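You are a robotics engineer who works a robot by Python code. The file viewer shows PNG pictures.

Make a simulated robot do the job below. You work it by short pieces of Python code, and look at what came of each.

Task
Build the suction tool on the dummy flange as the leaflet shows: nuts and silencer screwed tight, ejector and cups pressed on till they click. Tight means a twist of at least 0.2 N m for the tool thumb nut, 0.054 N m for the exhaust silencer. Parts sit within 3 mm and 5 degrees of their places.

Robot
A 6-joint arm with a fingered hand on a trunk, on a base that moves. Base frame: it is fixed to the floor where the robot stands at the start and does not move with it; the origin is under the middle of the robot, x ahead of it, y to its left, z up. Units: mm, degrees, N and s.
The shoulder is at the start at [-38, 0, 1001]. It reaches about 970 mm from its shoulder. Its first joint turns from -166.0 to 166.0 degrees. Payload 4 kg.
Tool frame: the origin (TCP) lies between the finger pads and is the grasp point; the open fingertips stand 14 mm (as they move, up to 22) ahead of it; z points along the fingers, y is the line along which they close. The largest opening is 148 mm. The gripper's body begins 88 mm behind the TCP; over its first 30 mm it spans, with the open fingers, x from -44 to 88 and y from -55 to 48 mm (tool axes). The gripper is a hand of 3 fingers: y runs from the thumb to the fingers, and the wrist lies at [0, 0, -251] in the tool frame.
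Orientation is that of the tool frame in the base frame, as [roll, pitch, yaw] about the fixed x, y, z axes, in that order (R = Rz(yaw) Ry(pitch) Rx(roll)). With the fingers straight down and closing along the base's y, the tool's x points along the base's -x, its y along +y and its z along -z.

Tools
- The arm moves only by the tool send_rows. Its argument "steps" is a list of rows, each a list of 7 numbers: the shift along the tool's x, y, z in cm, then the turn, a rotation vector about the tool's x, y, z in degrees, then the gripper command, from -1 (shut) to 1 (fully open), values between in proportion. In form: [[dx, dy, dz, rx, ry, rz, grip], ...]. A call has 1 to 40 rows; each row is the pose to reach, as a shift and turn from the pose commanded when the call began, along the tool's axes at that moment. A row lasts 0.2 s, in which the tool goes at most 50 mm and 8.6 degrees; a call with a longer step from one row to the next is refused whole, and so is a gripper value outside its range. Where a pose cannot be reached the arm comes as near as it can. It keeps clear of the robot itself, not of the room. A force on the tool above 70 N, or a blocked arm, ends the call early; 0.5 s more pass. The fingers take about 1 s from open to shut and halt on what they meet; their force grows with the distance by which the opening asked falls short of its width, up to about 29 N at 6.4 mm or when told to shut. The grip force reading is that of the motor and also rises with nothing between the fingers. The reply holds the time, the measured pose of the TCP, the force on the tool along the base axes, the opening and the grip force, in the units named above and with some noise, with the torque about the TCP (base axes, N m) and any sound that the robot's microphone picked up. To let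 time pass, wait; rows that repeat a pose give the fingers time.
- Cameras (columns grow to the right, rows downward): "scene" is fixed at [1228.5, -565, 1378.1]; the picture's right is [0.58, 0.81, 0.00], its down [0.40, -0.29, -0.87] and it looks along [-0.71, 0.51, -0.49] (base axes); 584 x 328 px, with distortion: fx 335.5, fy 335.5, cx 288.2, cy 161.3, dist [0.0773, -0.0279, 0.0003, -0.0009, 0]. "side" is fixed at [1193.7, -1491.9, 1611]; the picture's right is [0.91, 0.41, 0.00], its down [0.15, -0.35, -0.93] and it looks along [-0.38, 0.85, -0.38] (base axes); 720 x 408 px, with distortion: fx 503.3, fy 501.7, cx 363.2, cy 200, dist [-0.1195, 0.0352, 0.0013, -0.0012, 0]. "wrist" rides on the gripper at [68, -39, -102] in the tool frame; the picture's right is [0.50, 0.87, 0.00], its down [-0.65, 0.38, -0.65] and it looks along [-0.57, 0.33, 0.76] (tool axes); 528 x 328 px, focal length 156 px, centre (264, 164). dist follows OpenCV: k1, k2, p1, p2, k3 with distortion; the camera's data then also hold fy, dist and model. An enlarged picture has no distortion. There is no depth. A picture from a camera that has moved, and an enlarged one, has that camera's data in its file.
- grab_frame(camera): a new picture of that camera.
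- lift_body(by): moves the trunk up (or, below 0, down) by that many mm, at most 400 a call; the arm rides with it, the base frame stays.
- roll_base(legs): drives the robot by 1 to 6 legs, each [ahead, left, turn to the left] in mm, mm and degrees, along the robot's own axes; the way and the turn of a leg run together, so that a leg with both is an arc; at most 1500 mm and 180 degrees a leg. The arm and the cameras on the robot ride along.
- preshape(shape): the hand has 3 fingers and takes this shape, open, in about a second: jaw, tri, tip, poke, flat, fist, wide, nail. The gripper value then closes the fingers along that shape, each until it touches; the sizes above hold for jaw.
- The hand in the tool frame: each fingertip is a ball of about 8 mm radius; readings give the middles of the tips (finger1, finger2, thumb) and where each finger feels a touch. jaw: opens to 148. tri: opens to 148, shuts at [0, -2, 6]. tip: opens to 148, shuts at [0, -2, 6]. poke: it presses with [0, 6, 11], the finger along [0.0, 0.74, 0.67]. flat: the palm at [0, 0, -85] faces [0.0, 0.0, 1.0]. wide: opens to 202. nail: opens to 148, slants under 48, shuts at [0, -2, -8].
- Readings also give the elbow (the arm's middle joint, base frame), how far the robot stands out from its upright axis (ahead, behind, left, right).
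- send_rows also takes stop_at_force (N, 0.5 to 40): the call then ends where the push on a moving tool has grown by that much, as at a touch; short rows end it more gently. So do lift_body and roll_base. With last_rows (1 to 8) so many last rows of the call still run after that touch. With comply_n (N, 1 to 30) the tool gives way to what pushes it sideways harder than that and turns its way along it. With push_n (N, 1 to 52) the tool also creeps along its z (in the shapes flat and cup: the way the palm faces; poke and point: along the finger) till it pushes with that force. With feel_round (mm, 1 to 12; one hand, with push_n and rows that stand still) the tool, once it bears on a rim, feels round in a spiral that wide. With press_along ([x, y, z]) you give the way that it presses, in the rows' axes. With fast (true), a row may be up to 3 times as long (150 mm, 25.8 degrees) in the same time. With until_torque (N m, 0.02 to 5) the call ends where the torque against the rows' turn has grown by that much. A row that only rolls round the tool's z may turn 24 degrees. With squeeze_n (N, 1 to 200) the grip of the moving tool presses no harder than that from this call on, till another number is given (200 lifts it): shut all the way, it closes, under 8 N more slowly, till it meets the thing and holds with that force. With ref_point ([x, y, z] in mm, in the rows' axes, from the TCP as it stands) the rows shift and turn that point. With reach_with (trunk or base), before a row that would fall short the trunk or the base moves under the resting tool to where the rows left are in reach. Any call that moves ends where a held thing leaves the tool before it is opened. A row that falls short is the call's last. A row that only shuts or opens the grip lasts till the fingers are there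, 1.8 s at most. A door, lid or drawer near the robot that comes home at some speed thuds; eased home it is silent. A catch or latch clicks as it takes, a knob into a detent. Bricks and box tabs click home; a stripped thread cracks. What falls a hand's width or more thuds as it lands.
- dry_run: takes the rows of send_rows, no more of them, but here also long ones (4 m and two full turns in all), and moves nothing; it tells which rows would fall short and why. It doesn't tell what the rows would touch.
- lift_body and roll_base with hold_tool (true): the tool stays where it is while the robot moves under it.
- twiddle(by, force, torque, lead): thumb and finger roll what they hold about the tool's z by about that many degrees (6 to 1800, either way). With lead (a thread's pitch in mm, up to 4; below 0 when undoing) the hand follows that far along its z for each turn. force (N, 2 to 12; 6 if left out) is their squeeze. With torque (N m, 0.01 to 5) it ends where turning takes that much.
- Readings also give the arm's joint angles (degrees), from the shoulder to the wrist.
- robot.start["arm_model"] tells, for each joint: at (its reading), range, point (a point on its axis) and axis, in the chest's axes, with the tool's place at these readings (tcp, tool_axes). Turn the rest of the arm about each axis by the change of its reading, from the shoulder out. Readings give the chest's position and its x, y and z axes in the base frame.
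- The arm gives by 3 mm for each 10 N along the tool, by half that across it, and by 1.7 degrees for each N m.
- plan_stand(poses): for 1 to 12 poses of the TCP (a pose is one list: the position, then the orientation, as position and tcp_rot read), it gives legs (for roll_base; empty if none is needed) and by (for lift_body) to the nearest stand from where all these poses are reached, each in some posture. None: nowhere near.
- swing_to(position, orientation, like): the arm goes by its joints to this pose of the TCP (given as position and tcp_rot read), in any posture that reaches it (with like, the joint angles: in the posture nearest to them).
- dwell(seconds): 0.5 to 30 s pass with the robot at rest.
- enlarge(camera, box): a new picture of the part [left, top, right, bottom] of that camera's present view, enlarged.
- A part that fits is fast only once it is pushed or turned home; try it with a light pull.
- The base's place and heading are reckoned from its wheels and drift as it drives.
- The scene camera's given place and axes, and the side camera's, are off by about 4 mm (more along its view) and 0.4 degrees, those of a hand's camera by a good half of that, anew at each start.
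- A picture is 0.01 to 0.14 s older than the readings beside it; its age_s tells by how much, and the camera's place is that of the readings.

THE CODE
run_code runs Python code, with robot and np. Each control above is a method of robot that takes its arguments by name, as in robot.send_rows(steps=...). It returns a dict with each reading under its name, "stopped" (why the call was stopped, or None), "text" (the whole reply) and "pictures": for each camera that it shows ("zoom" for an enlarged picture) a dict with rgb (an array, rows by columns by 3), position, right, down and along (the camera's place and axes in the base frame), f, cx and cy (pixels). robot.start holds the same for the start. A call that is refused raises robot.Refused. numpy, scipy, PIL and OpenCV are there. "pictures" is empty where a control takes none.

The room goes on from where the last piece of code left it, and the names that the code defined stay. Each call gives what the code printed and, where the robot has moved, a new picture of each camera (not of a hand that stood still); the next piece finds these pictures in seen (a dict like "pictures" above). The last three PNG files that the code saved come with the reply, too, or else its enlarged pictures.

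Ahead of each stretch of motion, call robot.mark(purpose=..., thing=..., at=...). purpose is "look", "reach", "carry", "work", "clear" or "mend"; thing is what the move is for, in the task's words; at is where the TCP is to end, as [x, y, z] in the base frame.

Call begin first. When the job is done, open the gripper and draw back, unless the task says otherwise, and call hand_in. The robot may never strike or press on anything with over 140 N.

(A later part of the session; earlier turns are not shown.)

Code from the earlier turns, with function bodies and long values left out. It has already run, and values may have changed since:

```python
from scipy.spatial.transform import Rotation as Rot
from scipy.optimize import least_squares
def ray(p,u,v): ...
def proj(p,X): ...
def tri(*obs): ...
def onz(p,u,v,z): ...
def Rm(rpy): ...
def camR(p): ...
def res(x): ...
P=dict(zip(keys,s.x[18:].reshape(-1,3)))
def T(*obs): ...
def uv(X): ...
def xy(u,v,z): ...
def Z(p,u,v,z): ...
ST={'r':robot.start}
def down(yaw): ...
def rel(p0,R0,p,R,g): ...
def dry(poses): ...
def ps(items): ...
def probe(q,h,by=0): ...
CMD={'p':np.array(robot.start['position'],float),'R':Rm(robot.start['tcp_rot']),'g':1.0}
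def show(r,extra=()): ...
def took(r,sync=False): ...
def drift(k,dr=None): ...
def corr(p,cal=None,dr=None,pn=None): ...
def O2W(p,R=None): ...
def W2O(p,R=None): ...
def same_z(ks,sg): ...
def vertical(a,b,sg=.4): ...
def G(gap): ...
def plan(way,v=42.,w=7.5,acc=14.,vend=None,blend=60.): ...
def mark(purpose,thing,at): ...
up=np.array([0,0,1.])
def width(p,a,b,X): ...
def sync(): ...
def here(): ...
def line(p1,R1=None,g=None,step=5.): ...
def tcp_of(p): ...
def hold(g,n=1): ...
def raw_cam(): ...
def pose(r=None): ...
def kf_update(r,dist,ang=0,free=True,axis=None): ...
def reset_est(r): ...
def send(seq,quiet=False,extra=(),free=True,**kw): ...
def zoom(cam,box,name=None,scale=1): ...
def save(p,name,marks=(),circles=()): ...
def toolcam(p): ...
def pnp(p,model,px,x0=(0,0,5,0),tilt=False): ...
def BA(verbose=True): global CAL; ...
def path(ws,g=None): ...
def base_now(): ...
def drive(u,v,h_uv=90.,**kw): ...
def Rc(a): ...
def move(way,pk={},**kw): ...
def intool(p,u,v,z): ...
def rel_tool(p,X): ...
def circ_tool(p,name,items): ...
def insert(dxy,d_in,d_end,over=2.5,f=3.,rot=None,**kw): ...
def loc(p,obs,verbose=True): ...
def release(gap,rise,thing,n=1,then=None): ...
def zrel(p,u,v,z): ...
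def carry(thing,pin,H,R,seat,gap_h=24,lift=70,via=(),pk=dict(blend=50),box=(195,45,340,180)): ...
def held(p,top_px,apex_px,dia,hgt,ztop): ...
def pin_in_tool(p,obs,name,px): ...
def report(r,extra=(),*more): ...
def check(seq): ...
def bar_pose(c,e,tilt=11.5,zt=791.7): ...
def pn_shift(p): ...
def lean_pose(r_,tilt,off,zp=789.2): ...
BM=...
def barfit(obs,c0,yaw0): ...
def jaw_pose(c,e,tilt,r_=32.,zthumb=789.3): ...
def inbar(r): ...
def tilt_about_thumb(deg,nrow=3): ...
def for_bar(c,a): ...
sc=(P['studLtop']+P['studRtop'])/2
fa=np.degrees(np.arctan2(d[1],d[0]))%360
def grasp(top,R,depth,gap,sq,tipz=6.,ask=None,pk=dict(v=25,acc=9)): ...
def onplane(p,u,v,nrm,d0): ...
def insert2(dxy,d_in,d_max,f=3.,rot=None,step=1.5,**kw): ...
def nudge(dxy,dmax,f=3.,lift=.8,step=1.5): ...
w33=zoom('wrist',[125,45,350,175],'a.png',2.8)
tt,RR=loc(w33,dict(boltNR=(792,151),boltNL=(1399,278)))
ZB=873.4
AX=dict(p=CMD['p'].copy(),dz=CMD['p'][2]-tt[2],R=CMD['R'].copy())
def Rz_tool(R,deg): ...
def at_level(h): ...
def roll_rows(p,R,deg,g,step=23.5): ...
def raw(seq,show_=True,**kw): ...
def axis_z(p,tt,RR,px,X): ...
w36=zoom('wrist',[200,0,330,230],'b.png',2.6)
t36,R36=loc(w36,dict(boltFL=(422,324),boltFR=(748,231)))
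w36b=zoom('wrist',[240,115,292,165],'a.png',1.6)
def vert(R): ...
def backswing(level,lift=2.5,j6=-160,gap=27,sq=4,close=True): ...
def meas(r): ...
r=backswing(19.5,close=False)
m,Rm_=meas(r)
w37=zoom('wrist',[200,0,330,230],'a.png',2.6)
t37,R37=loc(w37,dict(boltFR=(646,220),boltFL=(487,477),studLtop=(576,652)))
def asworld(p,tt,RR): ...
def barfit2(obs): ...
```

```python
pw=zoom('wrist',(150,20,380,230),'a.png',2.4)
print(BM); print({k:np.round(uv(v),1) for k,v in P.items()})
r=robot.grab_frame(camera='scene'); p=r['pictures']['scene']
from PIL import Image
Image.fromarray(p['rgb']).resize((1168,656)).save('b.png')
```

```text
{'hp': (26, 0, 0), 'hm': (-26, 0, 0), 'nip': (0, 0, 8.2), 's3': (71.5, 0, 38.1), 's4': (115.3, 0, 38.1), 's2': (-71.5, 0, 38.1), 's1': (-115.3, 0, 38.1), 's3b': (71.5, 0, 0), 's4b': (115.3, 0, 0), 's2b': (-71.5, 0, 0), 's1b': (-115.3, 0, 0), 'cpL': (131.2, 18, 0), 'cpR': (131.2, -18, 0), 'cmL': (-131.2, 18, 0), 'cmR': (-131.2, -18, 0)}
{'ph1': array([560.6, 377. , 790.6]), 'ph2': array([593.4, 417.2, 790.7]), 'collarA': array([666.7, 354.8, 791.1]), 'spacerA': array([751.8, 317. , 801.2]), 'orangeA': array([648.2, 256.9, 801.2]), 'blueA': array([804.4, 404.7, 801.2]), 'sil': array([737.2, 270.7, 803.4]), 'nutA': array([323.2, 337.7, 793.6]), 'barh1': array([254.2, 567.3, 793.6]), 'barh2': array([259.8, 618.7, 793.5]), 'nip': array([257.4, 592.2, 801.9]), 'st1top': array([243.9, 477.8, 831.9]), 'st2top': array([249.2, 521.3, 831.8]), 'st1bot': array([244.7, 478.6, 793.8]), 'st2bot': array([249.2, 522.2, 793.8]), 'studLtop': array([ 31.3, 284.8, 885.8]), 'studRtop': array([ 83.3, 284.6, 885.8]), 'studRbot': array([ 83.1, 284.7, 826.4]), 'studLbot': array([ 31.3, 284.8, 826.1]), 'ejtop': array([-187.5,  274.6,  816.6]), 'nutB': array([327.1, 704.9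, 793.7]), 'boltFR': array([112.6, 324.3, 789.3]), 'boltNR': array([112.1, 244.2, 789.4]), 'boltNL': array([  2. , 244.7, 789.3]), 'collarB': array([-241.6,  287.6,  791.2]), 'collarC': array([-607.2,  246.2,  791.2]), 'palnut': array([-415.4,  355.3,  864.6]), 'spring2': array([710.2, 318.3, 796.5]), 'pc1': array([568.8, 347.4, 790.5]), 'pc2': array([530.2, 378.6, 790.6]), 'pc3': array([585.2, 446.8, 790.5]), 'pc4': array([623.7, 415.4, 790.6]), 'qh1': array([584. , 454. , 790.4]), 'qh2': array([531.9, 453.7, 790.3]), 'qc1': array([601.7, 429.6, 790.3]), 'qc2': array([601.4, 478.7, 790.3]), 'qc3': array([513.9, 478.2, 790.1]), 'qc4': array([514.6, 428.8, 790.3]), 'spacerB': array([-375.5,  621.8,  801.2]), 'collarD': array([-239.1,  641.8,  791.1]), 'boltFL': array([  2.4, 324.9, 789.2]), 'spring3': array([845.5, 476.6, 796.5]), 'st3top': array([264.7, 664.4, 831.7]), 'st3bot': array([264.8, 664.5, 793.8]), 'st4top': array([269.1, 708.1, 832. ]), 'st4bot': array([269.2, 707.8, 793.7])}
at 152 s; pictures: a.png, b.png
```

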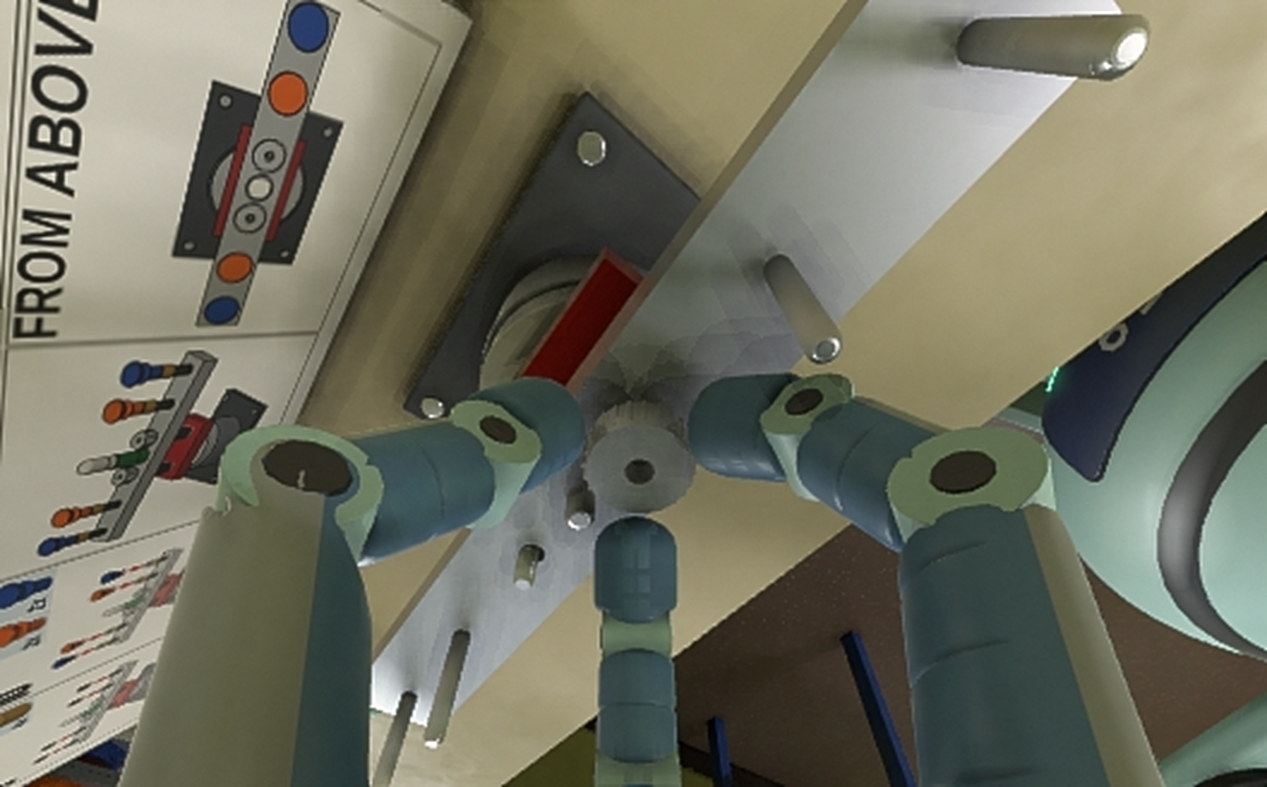

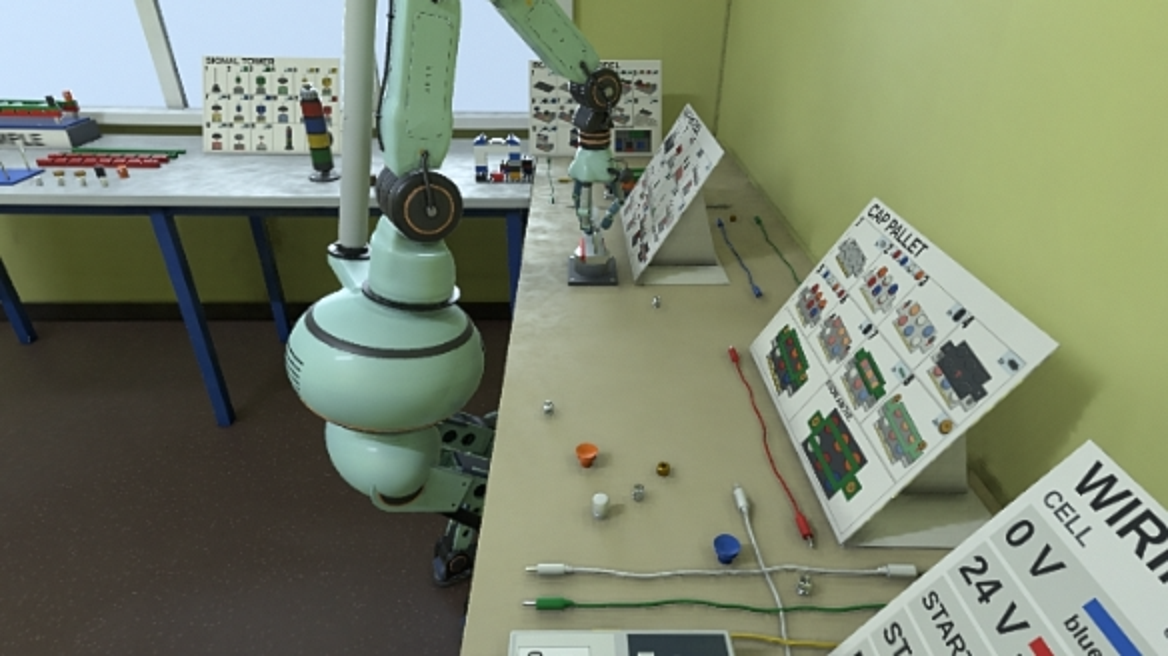

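```python
AX['p']=AX['p']+W2O(xy(0.95,-0.36,0))-W2O(xy(0,0,0))
print(AX['p'])
mark('work','thumb nut',np.r_[P['studRtop'][:2],897])
R=vert(CMD['R']); p=at_level(19.2)
r=raw([(p,R,G(27)),(p,R,-1.),(p,R,-1.)][1:],squeeze_n=4)
print(r['fingertips'])
def stroke(j6_end=160,push=2.5,tq=0.13,sq=4):
    p,R=CMD['p'].copy(),CMD['R'].copy()
    seq=roll_rows(p,R,j6_end-ST['r']['joint angles'][6],-1.)
    kw=dict(until_torque=tq,squeeze_n=sq)
    if push: kw['push_n']=push
    r=raw(seq,**kw)
    m,Rm_=meas(r); print('   meas-AX',m-AX['p'],'level',round(m[2]-6-ZB,2),r['fingertips'])
    return r
r=stroke()
print(r['text'])
```

```text
[225.75 189.94 892.98]
t=152.6 z=900.0 j6=-160.5 F=[-0.9, 0.7, 1.5] M=[0.0, 0.05, 0.03] gap=19.7 ff=3.7  {'touch': [[11.8, 6.5, 8.2], [-11.3, 5.9, 8.8], [0.9, -12.0, 7.8]]}
[[16.3, 8.8, 5.2], [-15.9, 8.9, 6.2], [0.2, -16.6, 5.5]]
t=156.0 z=899.6 j6=160.4 F=[-1.0, -1.0, 2.7] M=[-0.03, 0.03, -0.01] gap=19.9 ff=4.1  {'touch': [[10.3, 6.2, 9.7], [-10.6, 6.2, 8.8], [-0.2, -12.1, 9.1]]}
   meas-AX [-0.76  1.52  6.1 ] level 19.68 [[14.2, 8.4, 5.9], [-14.9, 8.8, 6.4], [-0.5, -16.2, 4.8]]
time_s: 156.0
position: [224.7, 191.1, 899.6]
tcp_rot: [-179.5, 0.1, 12.1]
ft_force: [-1.0, -1.0, 2.7]
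moment: [-0.03, 0.03, -0.01]
finger_gap: 19.9
finger_force: 4.1
shape: tip
fingertips: [[14.2, 8.4, 5.9], [-14.9, 8.8, 6.4], [-0.5, -16.2, 4.8]]
touch: [[10.3, 6.2, 9.7], [-10.6, 6.2, 8.8], [-0.2, -12.1, 9.1]]
joint angles: [1.3, -6.8, 0.0, 131.3, 0.8, 43.9, 160.4]
elbow: [194.3, -76.6, 1370.2]
joints allow a turn about the tool's z of: [10.0, -330.0]
trunk travel left (down, up): [-150.0, 167.0]
robot x, y, heading: [193.0, -105.4, 84.7]
stands out: [382.0, 316.0, 392.0, 260.0]
chest position: [183.1, -171.8, 1006.5]
chest axes: [[0.0964, 0.9759, -0.1958], [-0.9952, 0.0983, -0.0001], [0.0191, 0.1948, 0.9806]]
stops so far: 1
at 156 s; pictures: scene, wrist, side
```

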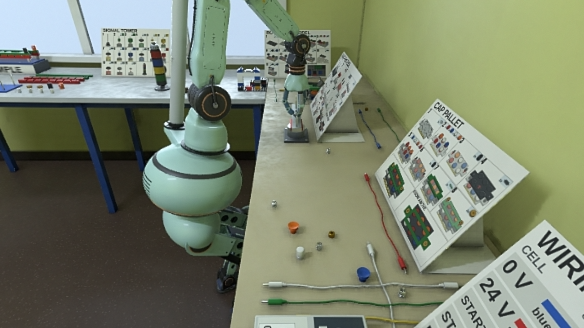

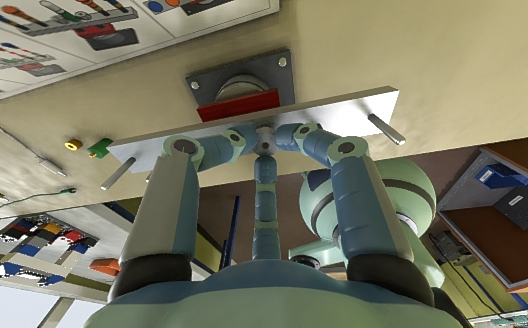

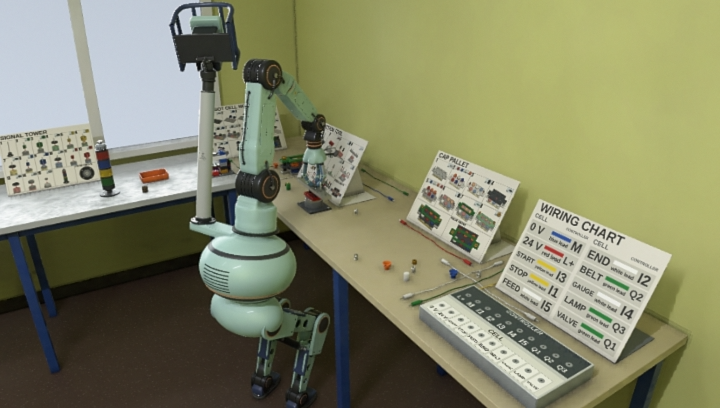

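```python
pw2=zoom('wrist',(225,105,305,175),'a.png',2.4)
print(pw2['rgb'].shape, pw['rgb'].shape)
pw3=zoom('wrist',(150,20,380,230),'b.png',2.4)
```

```text
(328, 528, 3) (328, 528, 3)
at 156 s; pictures: a.png, b.png
```

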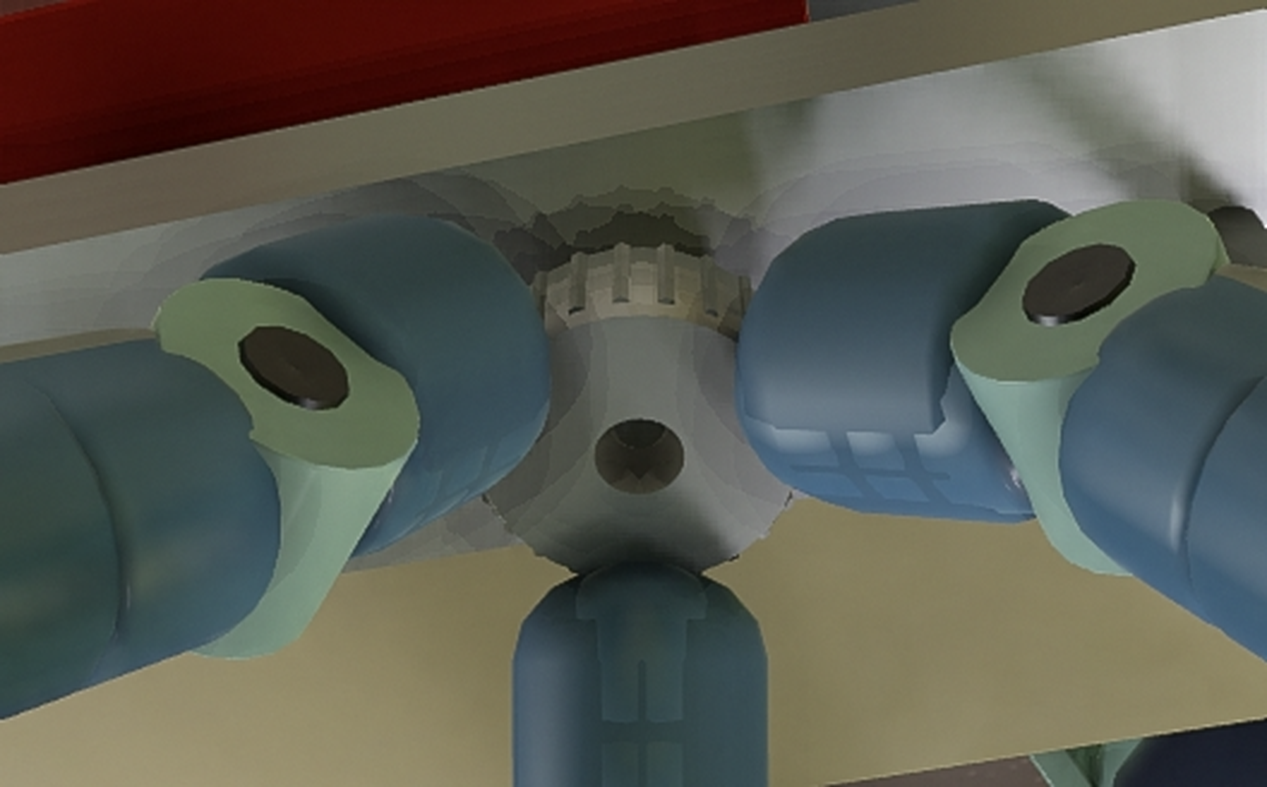

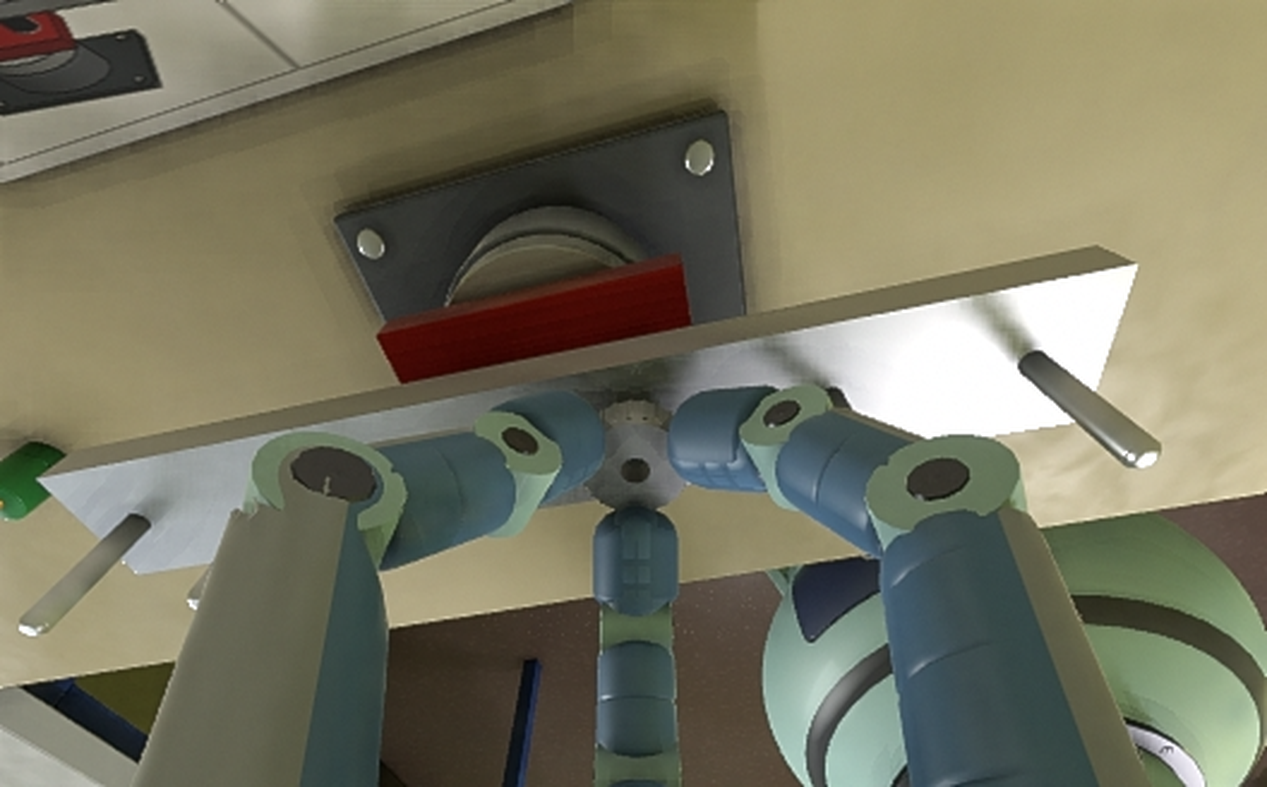

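```python
def crop(p,c,w=60,s=8,gain=2.):
    k=p['s']; im=Image.fromarray(np.clip(p['rgb']*gain,0,255).astype(np.uint8)); x,y=c[0]/k,c[1]/k; h=w/k
    return np.array(im.transform((int(2*w*s/2),int(2*w*s/2)),Image.EXTENT,(x-h,y-h,x+h,y+h),Image.BICUBIC))
Image.fromarray(np.hstack([crop(pw,(639,460),70),crop(pw3,(635,460),70)])).save('a.png')
for p,ob,c in [(pw,{'boltFR':(592,148),'boltFL':(432,407)},(639,471)),(pw3,{'boltFR':(699,157),'boltFL':(371,243)},(635,470))]:
    t,R=loc(p,ob); print(uv(t),axis_z(p,t,R,c,P['studRtop']))
Image.fromarray(crop(pw2,(640,450),120,6,2.5)).save('b.png')
```

```text
loc: true-est [-0.09  1.41  1.37] rot [-0.    0.01 -0.03] res 0.6
[ 82.51 285.21 900.53] (np.float64(892.0901389126916), np.float64(0.3651980610907292))
loc: true-est [-0.66  1.71  2.05] rot [-0.    0.   -0.02] res 0.5
[ 82.82 284.77 900.91] (np.float64(891.6070854411987), np.float64(0.7635513590220572))
at 156 s; pictures: a.png, b.png
```

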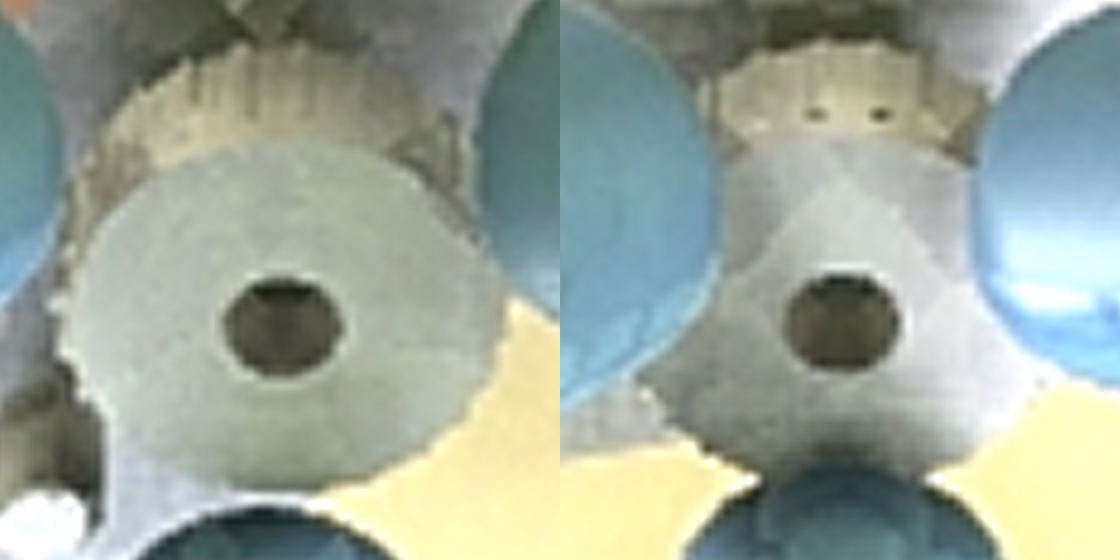

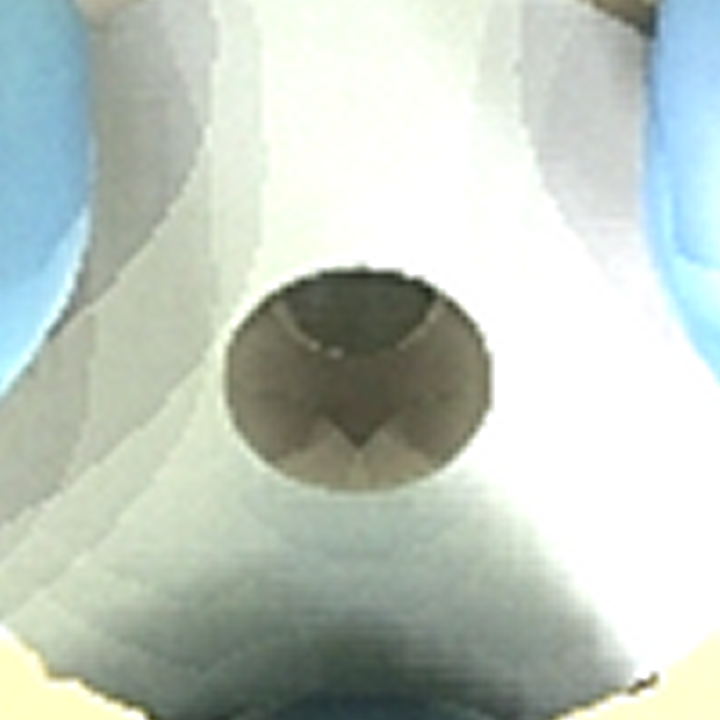

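```python
for lev in (18.4,17.9):
    r=backswing(lev,lift=2.2)
    r=stroke()
    if r['stopped']: break
pw2=zoom('wrist',(225,105,305,175),'a.png',2.4)
pw3=zoom('wrist',(150,20,380,230),'b.png',2.4)
Image.fromarray(crop(pw2,(640,450),120,6,2.5)).save('c.png')
```

```text
t=162.2 z=899.3 j6=-160.1 F=[0.0, 0.7, 0.3] M=[0.0, 0.04, 0.0] gap=19.8 ff=3.0  {'mean force': [0.33, 0.5, 0.81], 'touch': [[10.0, 5.7, 8.8], [-12.1, 5.9, 8.5], [-1.3, -12.0, 8.5]]}
t=165.8 z=900.1 j6=160.2 F=[-1.6, -1.3, 6.0] M=[-0.01, 0.07, 0.03] gap=19.2 ff=4.0  {'touch': [[8.9, 7.2, 11.7], [-10.9, 6.8, 11.5], [0.6, -11.8, 11.3]]}
   meas-AX [1.25 1.02 7.08] level 20.66 [[11.6, 7.1, 4.1], [-13.6, 8.4, 3.9], [-0.7, -12.0, 4.3]]
t=171.7 z=899.7 j6=-160.5 F=[-0.3, -0.4, 2.2] M=[0.01, 0.04, 0.03] gap=16.7 ff=4.0  {'mean force': [-0.67, -0.37, 1.48], 'touch': [[9.4, 5.6, 8.6], [-11.1, 6.6, 8.8], [-1.3, -10.7, 8.9]]}
t=175.5 z=900.0 j6=159.3 F=[0.0, -1.8, 0.4] M=[-0.01, -0.02, 0.02] gap=16.9 ff=3.5 stopped in row 15: the held thing left the tool; the commanded pose is now the measured one {'touch': [[8.8, 6.4, 13.2], [-10.9, 6.0, 12.9], [-2.8, -13.1, 13.1]]}
   meas-AX [0.48 0.47 7.13] level 20.71 [[11.1, 5.6, 5.2], [-11.9, 8.5, 5.1], [-0.6, -13.5, 3.5]]
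at 176 s; pictures: scene, wrist, side, a.png, b.png, c.png
```

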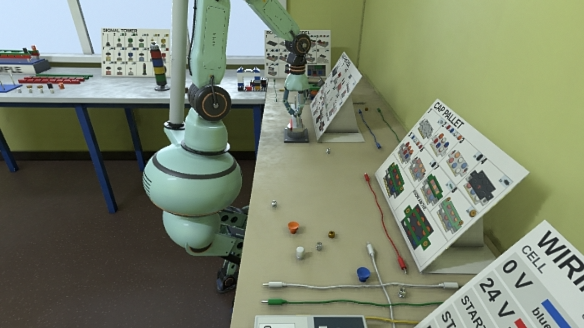

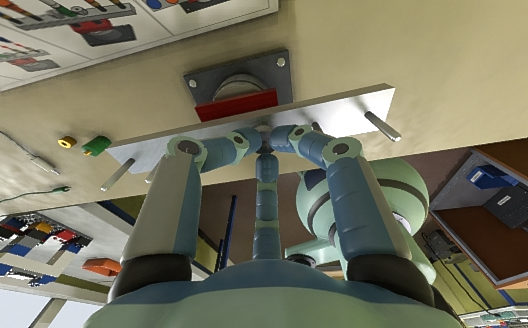

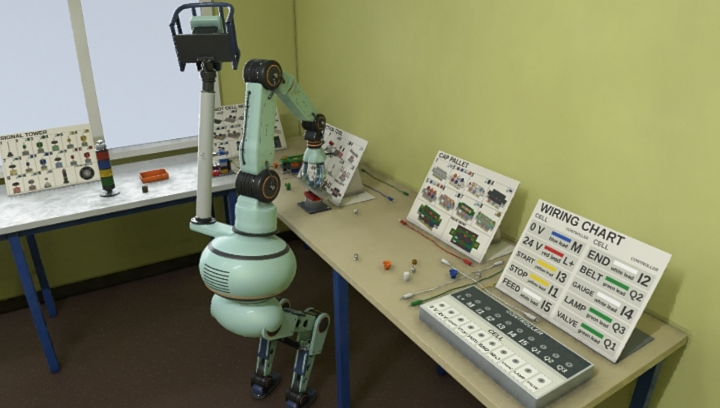

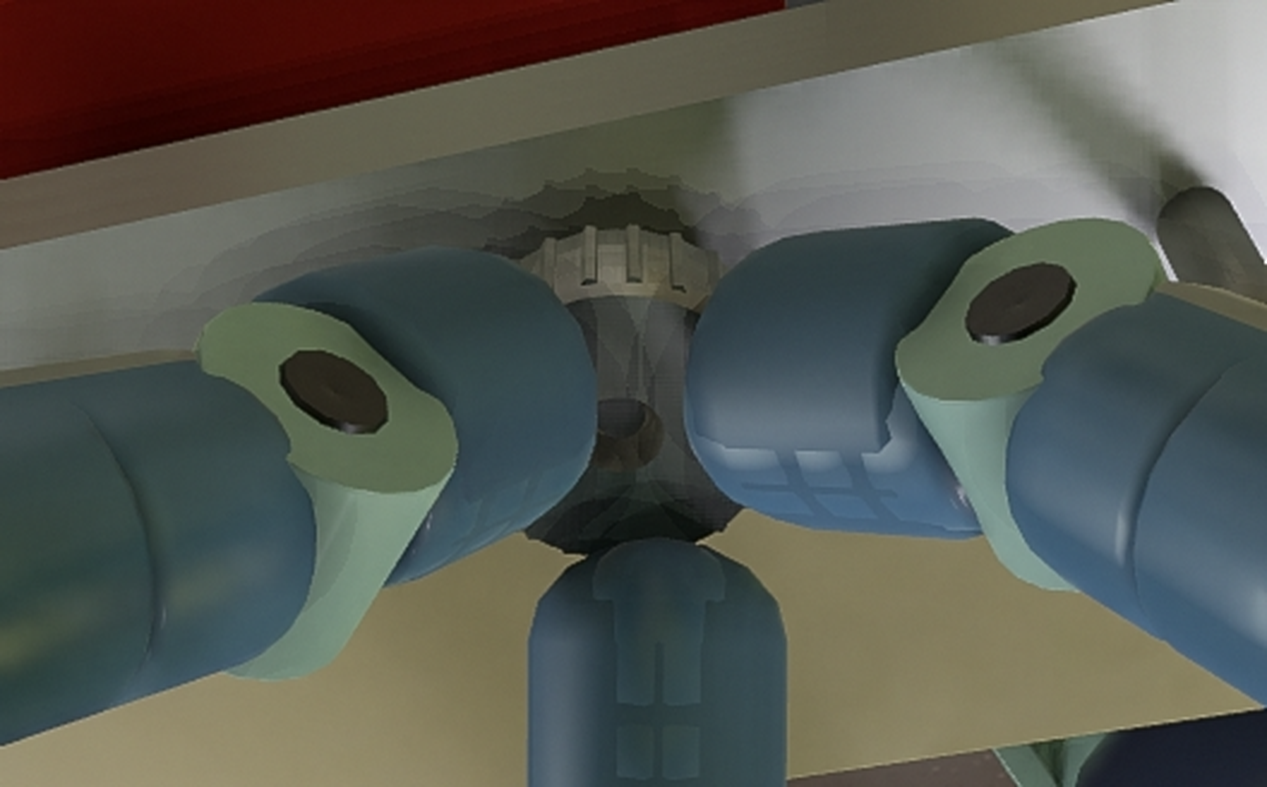

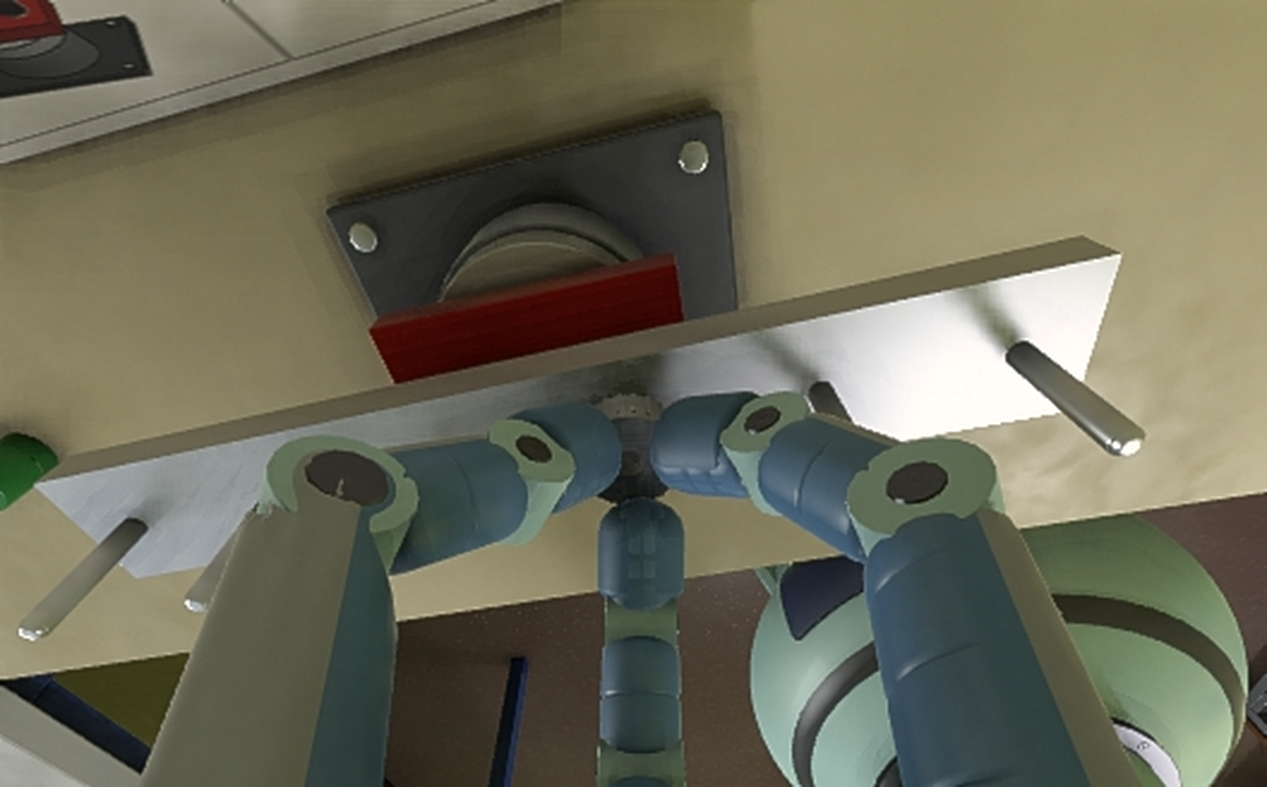

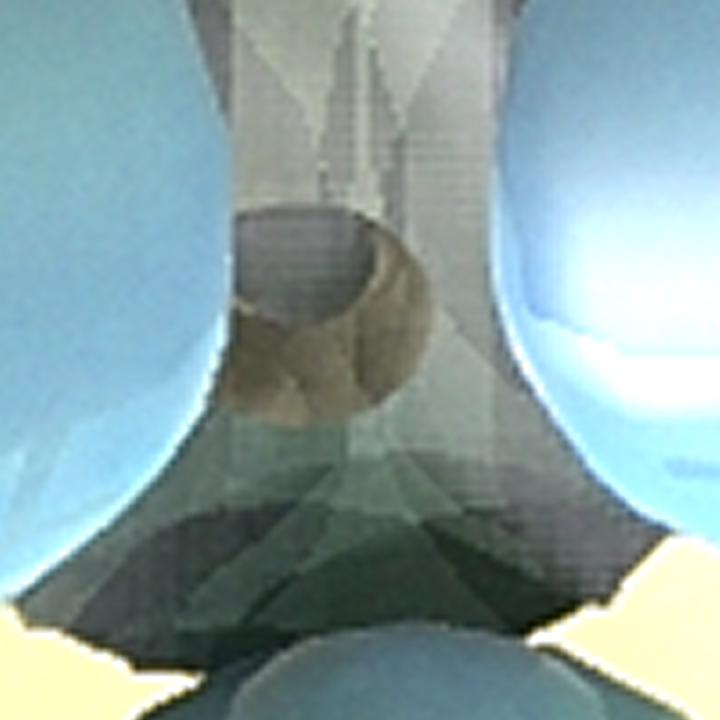

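```python
def stroke2(j6_end=160,g=G(20.5),tq=0.13,sq=4,dz=.9,step=23.5):
    p,R=CMD['p'].copy(),CMD['R'].copy(); deg=j6_end-ST['r']['joint angles'][6]
    rows=roll_rows(p,R,deg,g,step); n=len(rows)
    seq=[(p,R,g)]*2+[(q-up*dz*(i+1)/n,R_,g_) for i,(q,R_,g_) in enumerate(rows)]
    r=raw(seq,until_torque=tq,squeeze_n=sq)
    m,Rm_=meas(r); print('   meas-AX',m-AX['p'],'level',round(m[2]-6-ZB,2),r['fingertips'])
    return r
r=backswing(16.6,lift=2.6,close=False)
ms=np.array([raw_cam()[0] for _ in range(5)]+[pose(r)[0]]); print(ms.mean(0)-AX['p'],ms.std(0),'level',ms.mean(0)[2]-6-ZB)
pw2=zoom('wrist',(225,105,305,175),'a.png',2.4)
pw3=zoom('wrist',(150,20,380,230),'b.png',2.4)
Image.fromarray(crop(pw2,(640,450),120,6,2.5)).save('c.png')
```

```text
t=180.1 z=898.9 j6=-160.1 F=[0.2, -0.2, 0.1] M=[0.01, 0.0, 0.02] gap=26.3 ff=0.0  {}
[0.75 1.27 5.93] [0.14 0.35 0.  ] level 19.50701476957113
at 180 s; pictures: scene, wrist, side, a.png, b.png, c.png
```

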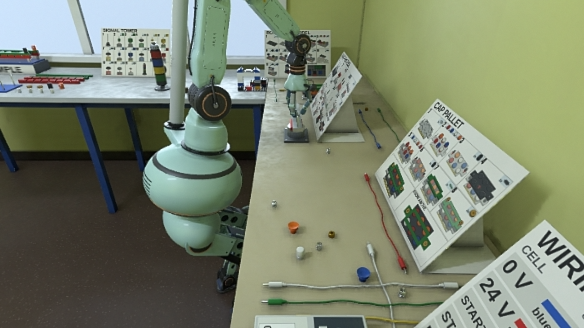

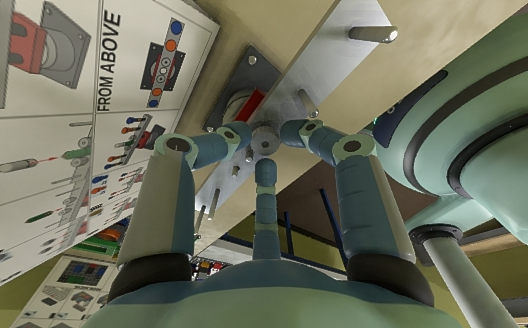

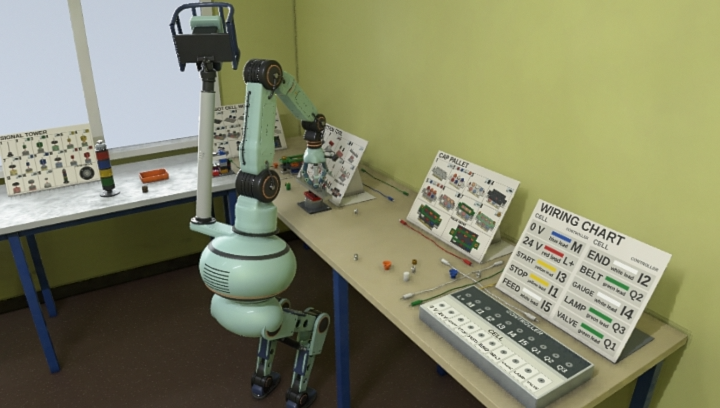

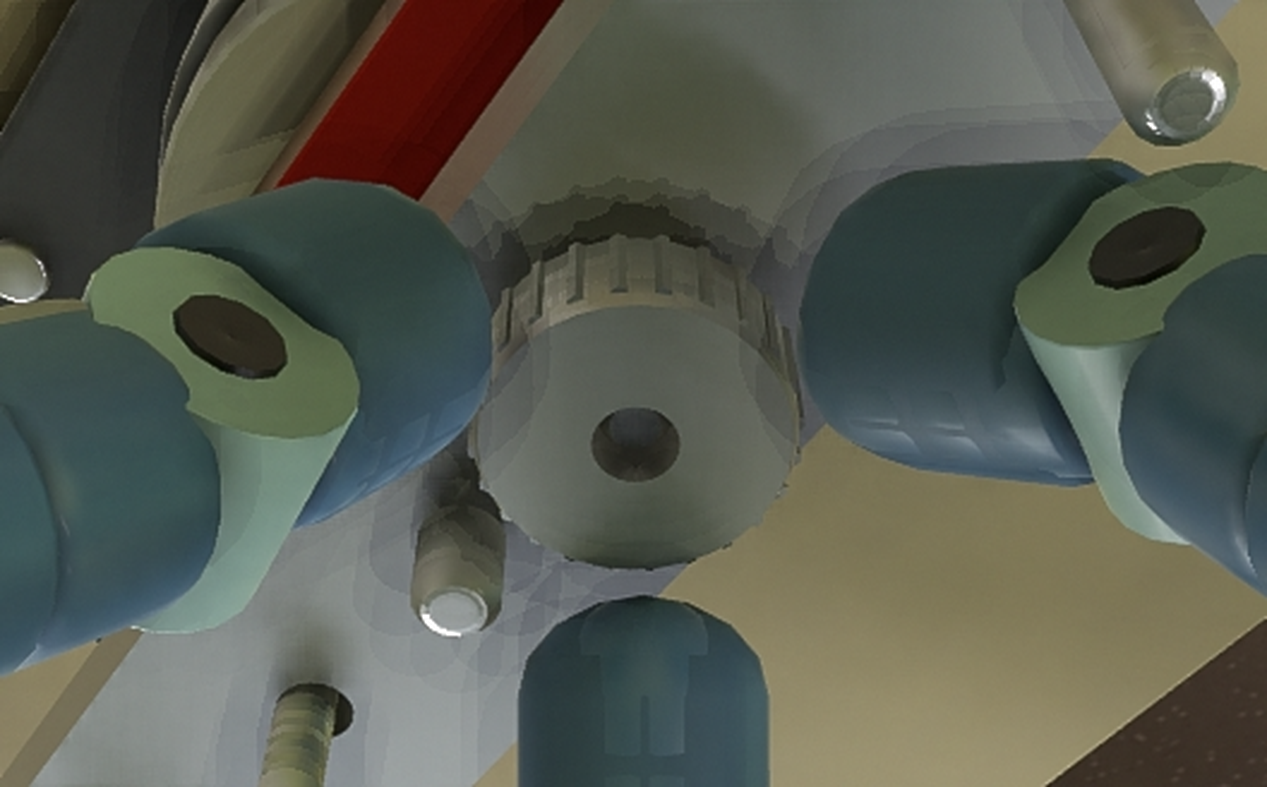

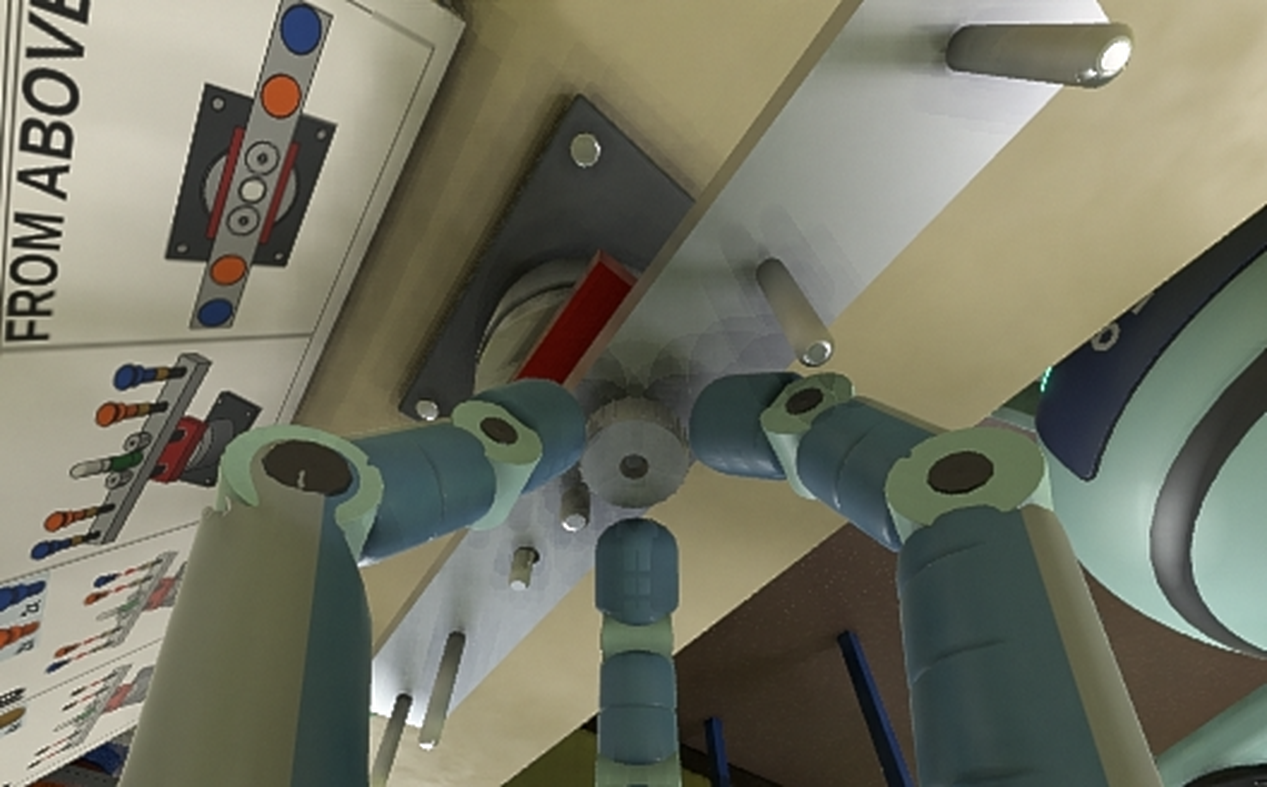

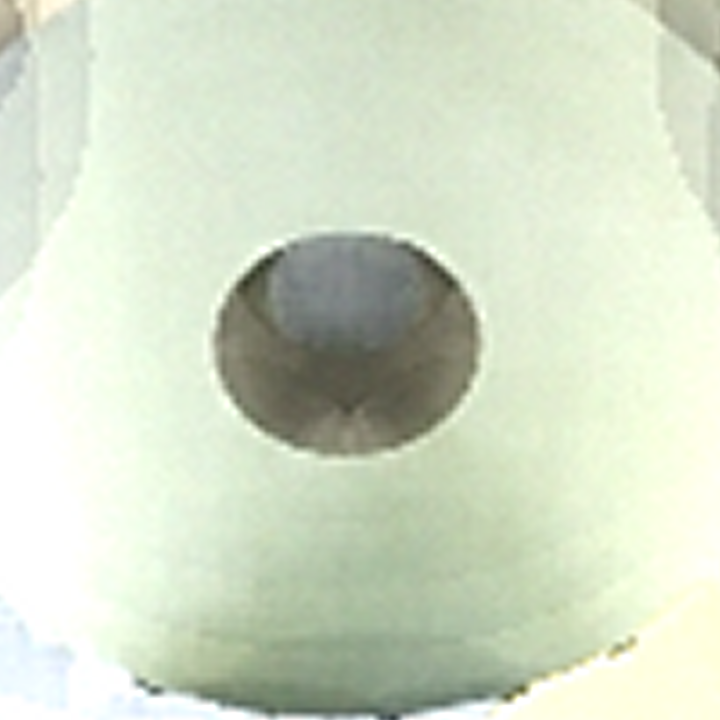

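```python
t,R=loc(pw3,{'boltFR':(586,150),'boltFL':(427,409),'studLtop':(519,583)}); print(uv(t),uv(P['studRtop']),axis_z(pw3,t,R,(634,466),P['studRtop']))
q=asworld(pw3,t,R)
barfit2([(q,{'s1':(1117,53),'s2':(817,352),'nip':(573,521),'s3':(428,744),'s1b':(955,48),'s2b':(769,269)})])
print(fa, uv(O2W(pose(ST['r'])[0])), uv(O2W(raw_cam()[0])))
```

```text
loc: true-est [-0.14  0.61  4.  ] rot [-0.    0.03  0.  ] res 1.2
[ 83.87 284.16 900.26] [ 83.28 284.56 885.85] (np.float64(889.1768119784632), np.float64(0.20488953305712151))
bar centre-studs [ 1.12 -0.02] z 876.08 yaw vs studs 0.91 rms 3.72
179.71291762919302 [ 83.54 285.69 898.9 ] [ 84.37 285.12 898.91]
at 180 s; pictures: none, as the robot has not moved
```

```python
pz=zoom('wrist',(205,120,285,200),'a.png',2.4)
pz2=zoom('wrist',(280,15,400,135),'b.png',2.4)
```

```text
at 180 s; pictures: a.png, b.png
```

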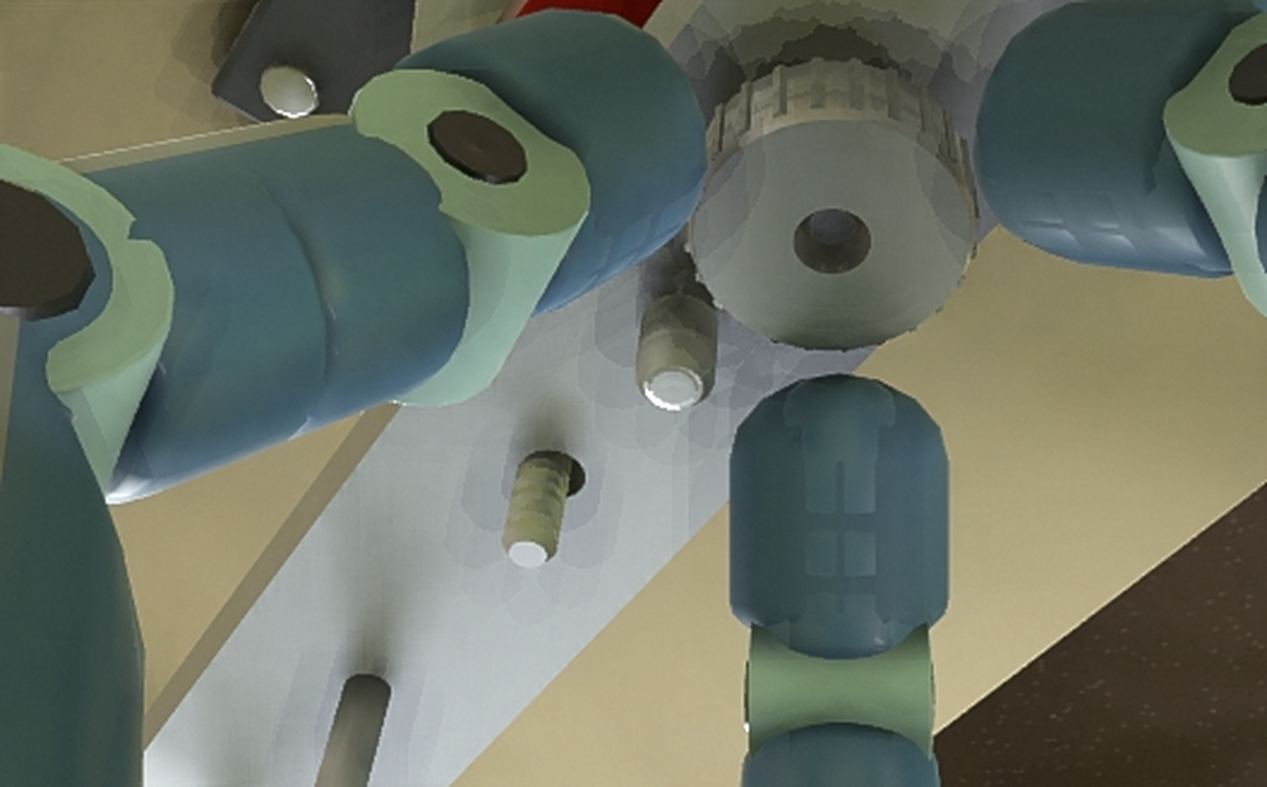

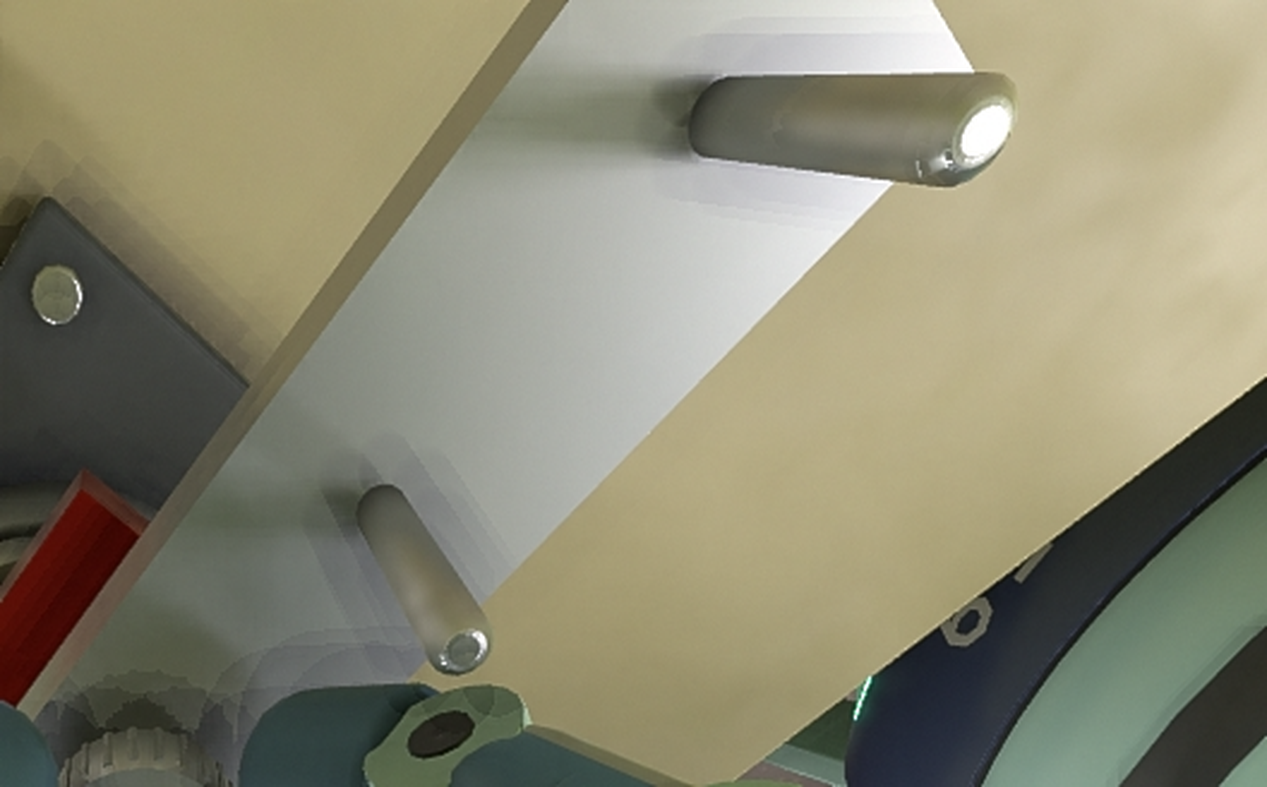

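```python
def locm(obs,sp=3.,sr=.1):
    """joint pose from several zooms taken at the same pose"""
    def f(x):
        out=[]
        for p,o in obs:
            q0=dict(p); q0['pid']=-1; q=corr(q0,pn={-1:x}); k=p['f']*p['s']/860
            out+= [(proj(q,P[n])-c)/(1.3*max(k*.6,1)) for n,c in o.items()]
        return np.r_[np.ravel(out),x[:3]/sp,x[3:]/sr]
    s=least_squares(f,np.zeros(6)); p=obs[0][0]; q0=dict(p); q0['pid']=-1; q=corr(q0,pn={-1:s.x}); t=toolcam(p)
    R=camR(q)@camR(t).T; tcp=q['position']-R@t['position']
    print('loc',uv(tcp),'true-est',tcp-O2W(p['tcp'][0]),'rot',s.x[3:],'res',s.fun[:-6].round(1)); return tcp,R
t,R=locm([(pz,{'studLtop':(527,553),'boltFL':(290,92)}),(pz2,{'boltFR':(57,294)})])
print('holeL z',axis_z(pz,t,R,(553,475),P['studLtop']),'nut top',axis_z(pz,t,R,(833,241),P['studRtop']))
qa,qb=asworld(pz,t,R),asworld(pz2,t,R)
x=barfit2([(qa,{'hp':(553,475),'nip':(673,387),'s3b':(367,692)}),(qb,{'s1':(985,133),'s1b':(718,118),'s2':(464,650),'s2b':(381,512)})])
for q,o in [(qa,{'hp':(553,475),'nip':(673,387),'s3b':(367,692)}),(qb,{'s1':(985,133),'s1b':(718,118),'s2':(464,650),'s2b':(381,512)})]:
    Rb=Rot.from_euler('z',x[3],degrees=True).as_matrix()
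    for k,c in o.items(): print(k,proj(q,x[:3]+Rb@BM[k])-c, uv(onz(q,*c,ZB+BM[k][2])-sc), uv(onz(q,*c,ZB+2+BM[k][2])-sc))
```

```text
loc [ 83.7  284.18 899.21] true-est [-0.27  0.72  2.95] rot [-0.01  0.01  0.04] res [-0.3  0.1  0.1 -0.   0.3 -0. ]
holeL z (np.float64(873.3931055786018), np.float64(1.1929277209811484)) nut top (np.float64(888.754582788676), np.float64(0.29103474828456183))
bar centre-studs [ 0.93 -0.36] z 874.96 yaw vs studs 0.74 rms 3.23
hp [-2.76  5.48] [-25.54  -0.96 -12.43] [-23.79  -0.22 -10.43]
nip [ 1.48 -5.91] [-0.91 -1.28 -4.23] [ 0.54 -0.48 -2.23]
s3b [0.28 0.61] [-72.42  -1.43 -12.43] [-69.93  -0.67 -10.43]
s1 [-4.44 -1.27] [116.95  -0.57  25.67] [116.21   0.49  27.67]
s1b [ 6.43 -0.53] [116.23   0.43 -12.43] [115.73   1.15 -10.43]
s2 [-0.65  1.4 ] [72.33 -0.57 25.67] [72.61  0.49 27.67]
s2b [1.63 1.78] [ 72.3   -0.07 -12.43] [ 72.49   0.66 -10.43]
at 180 s; pictures: none, as the robot has not moved
```

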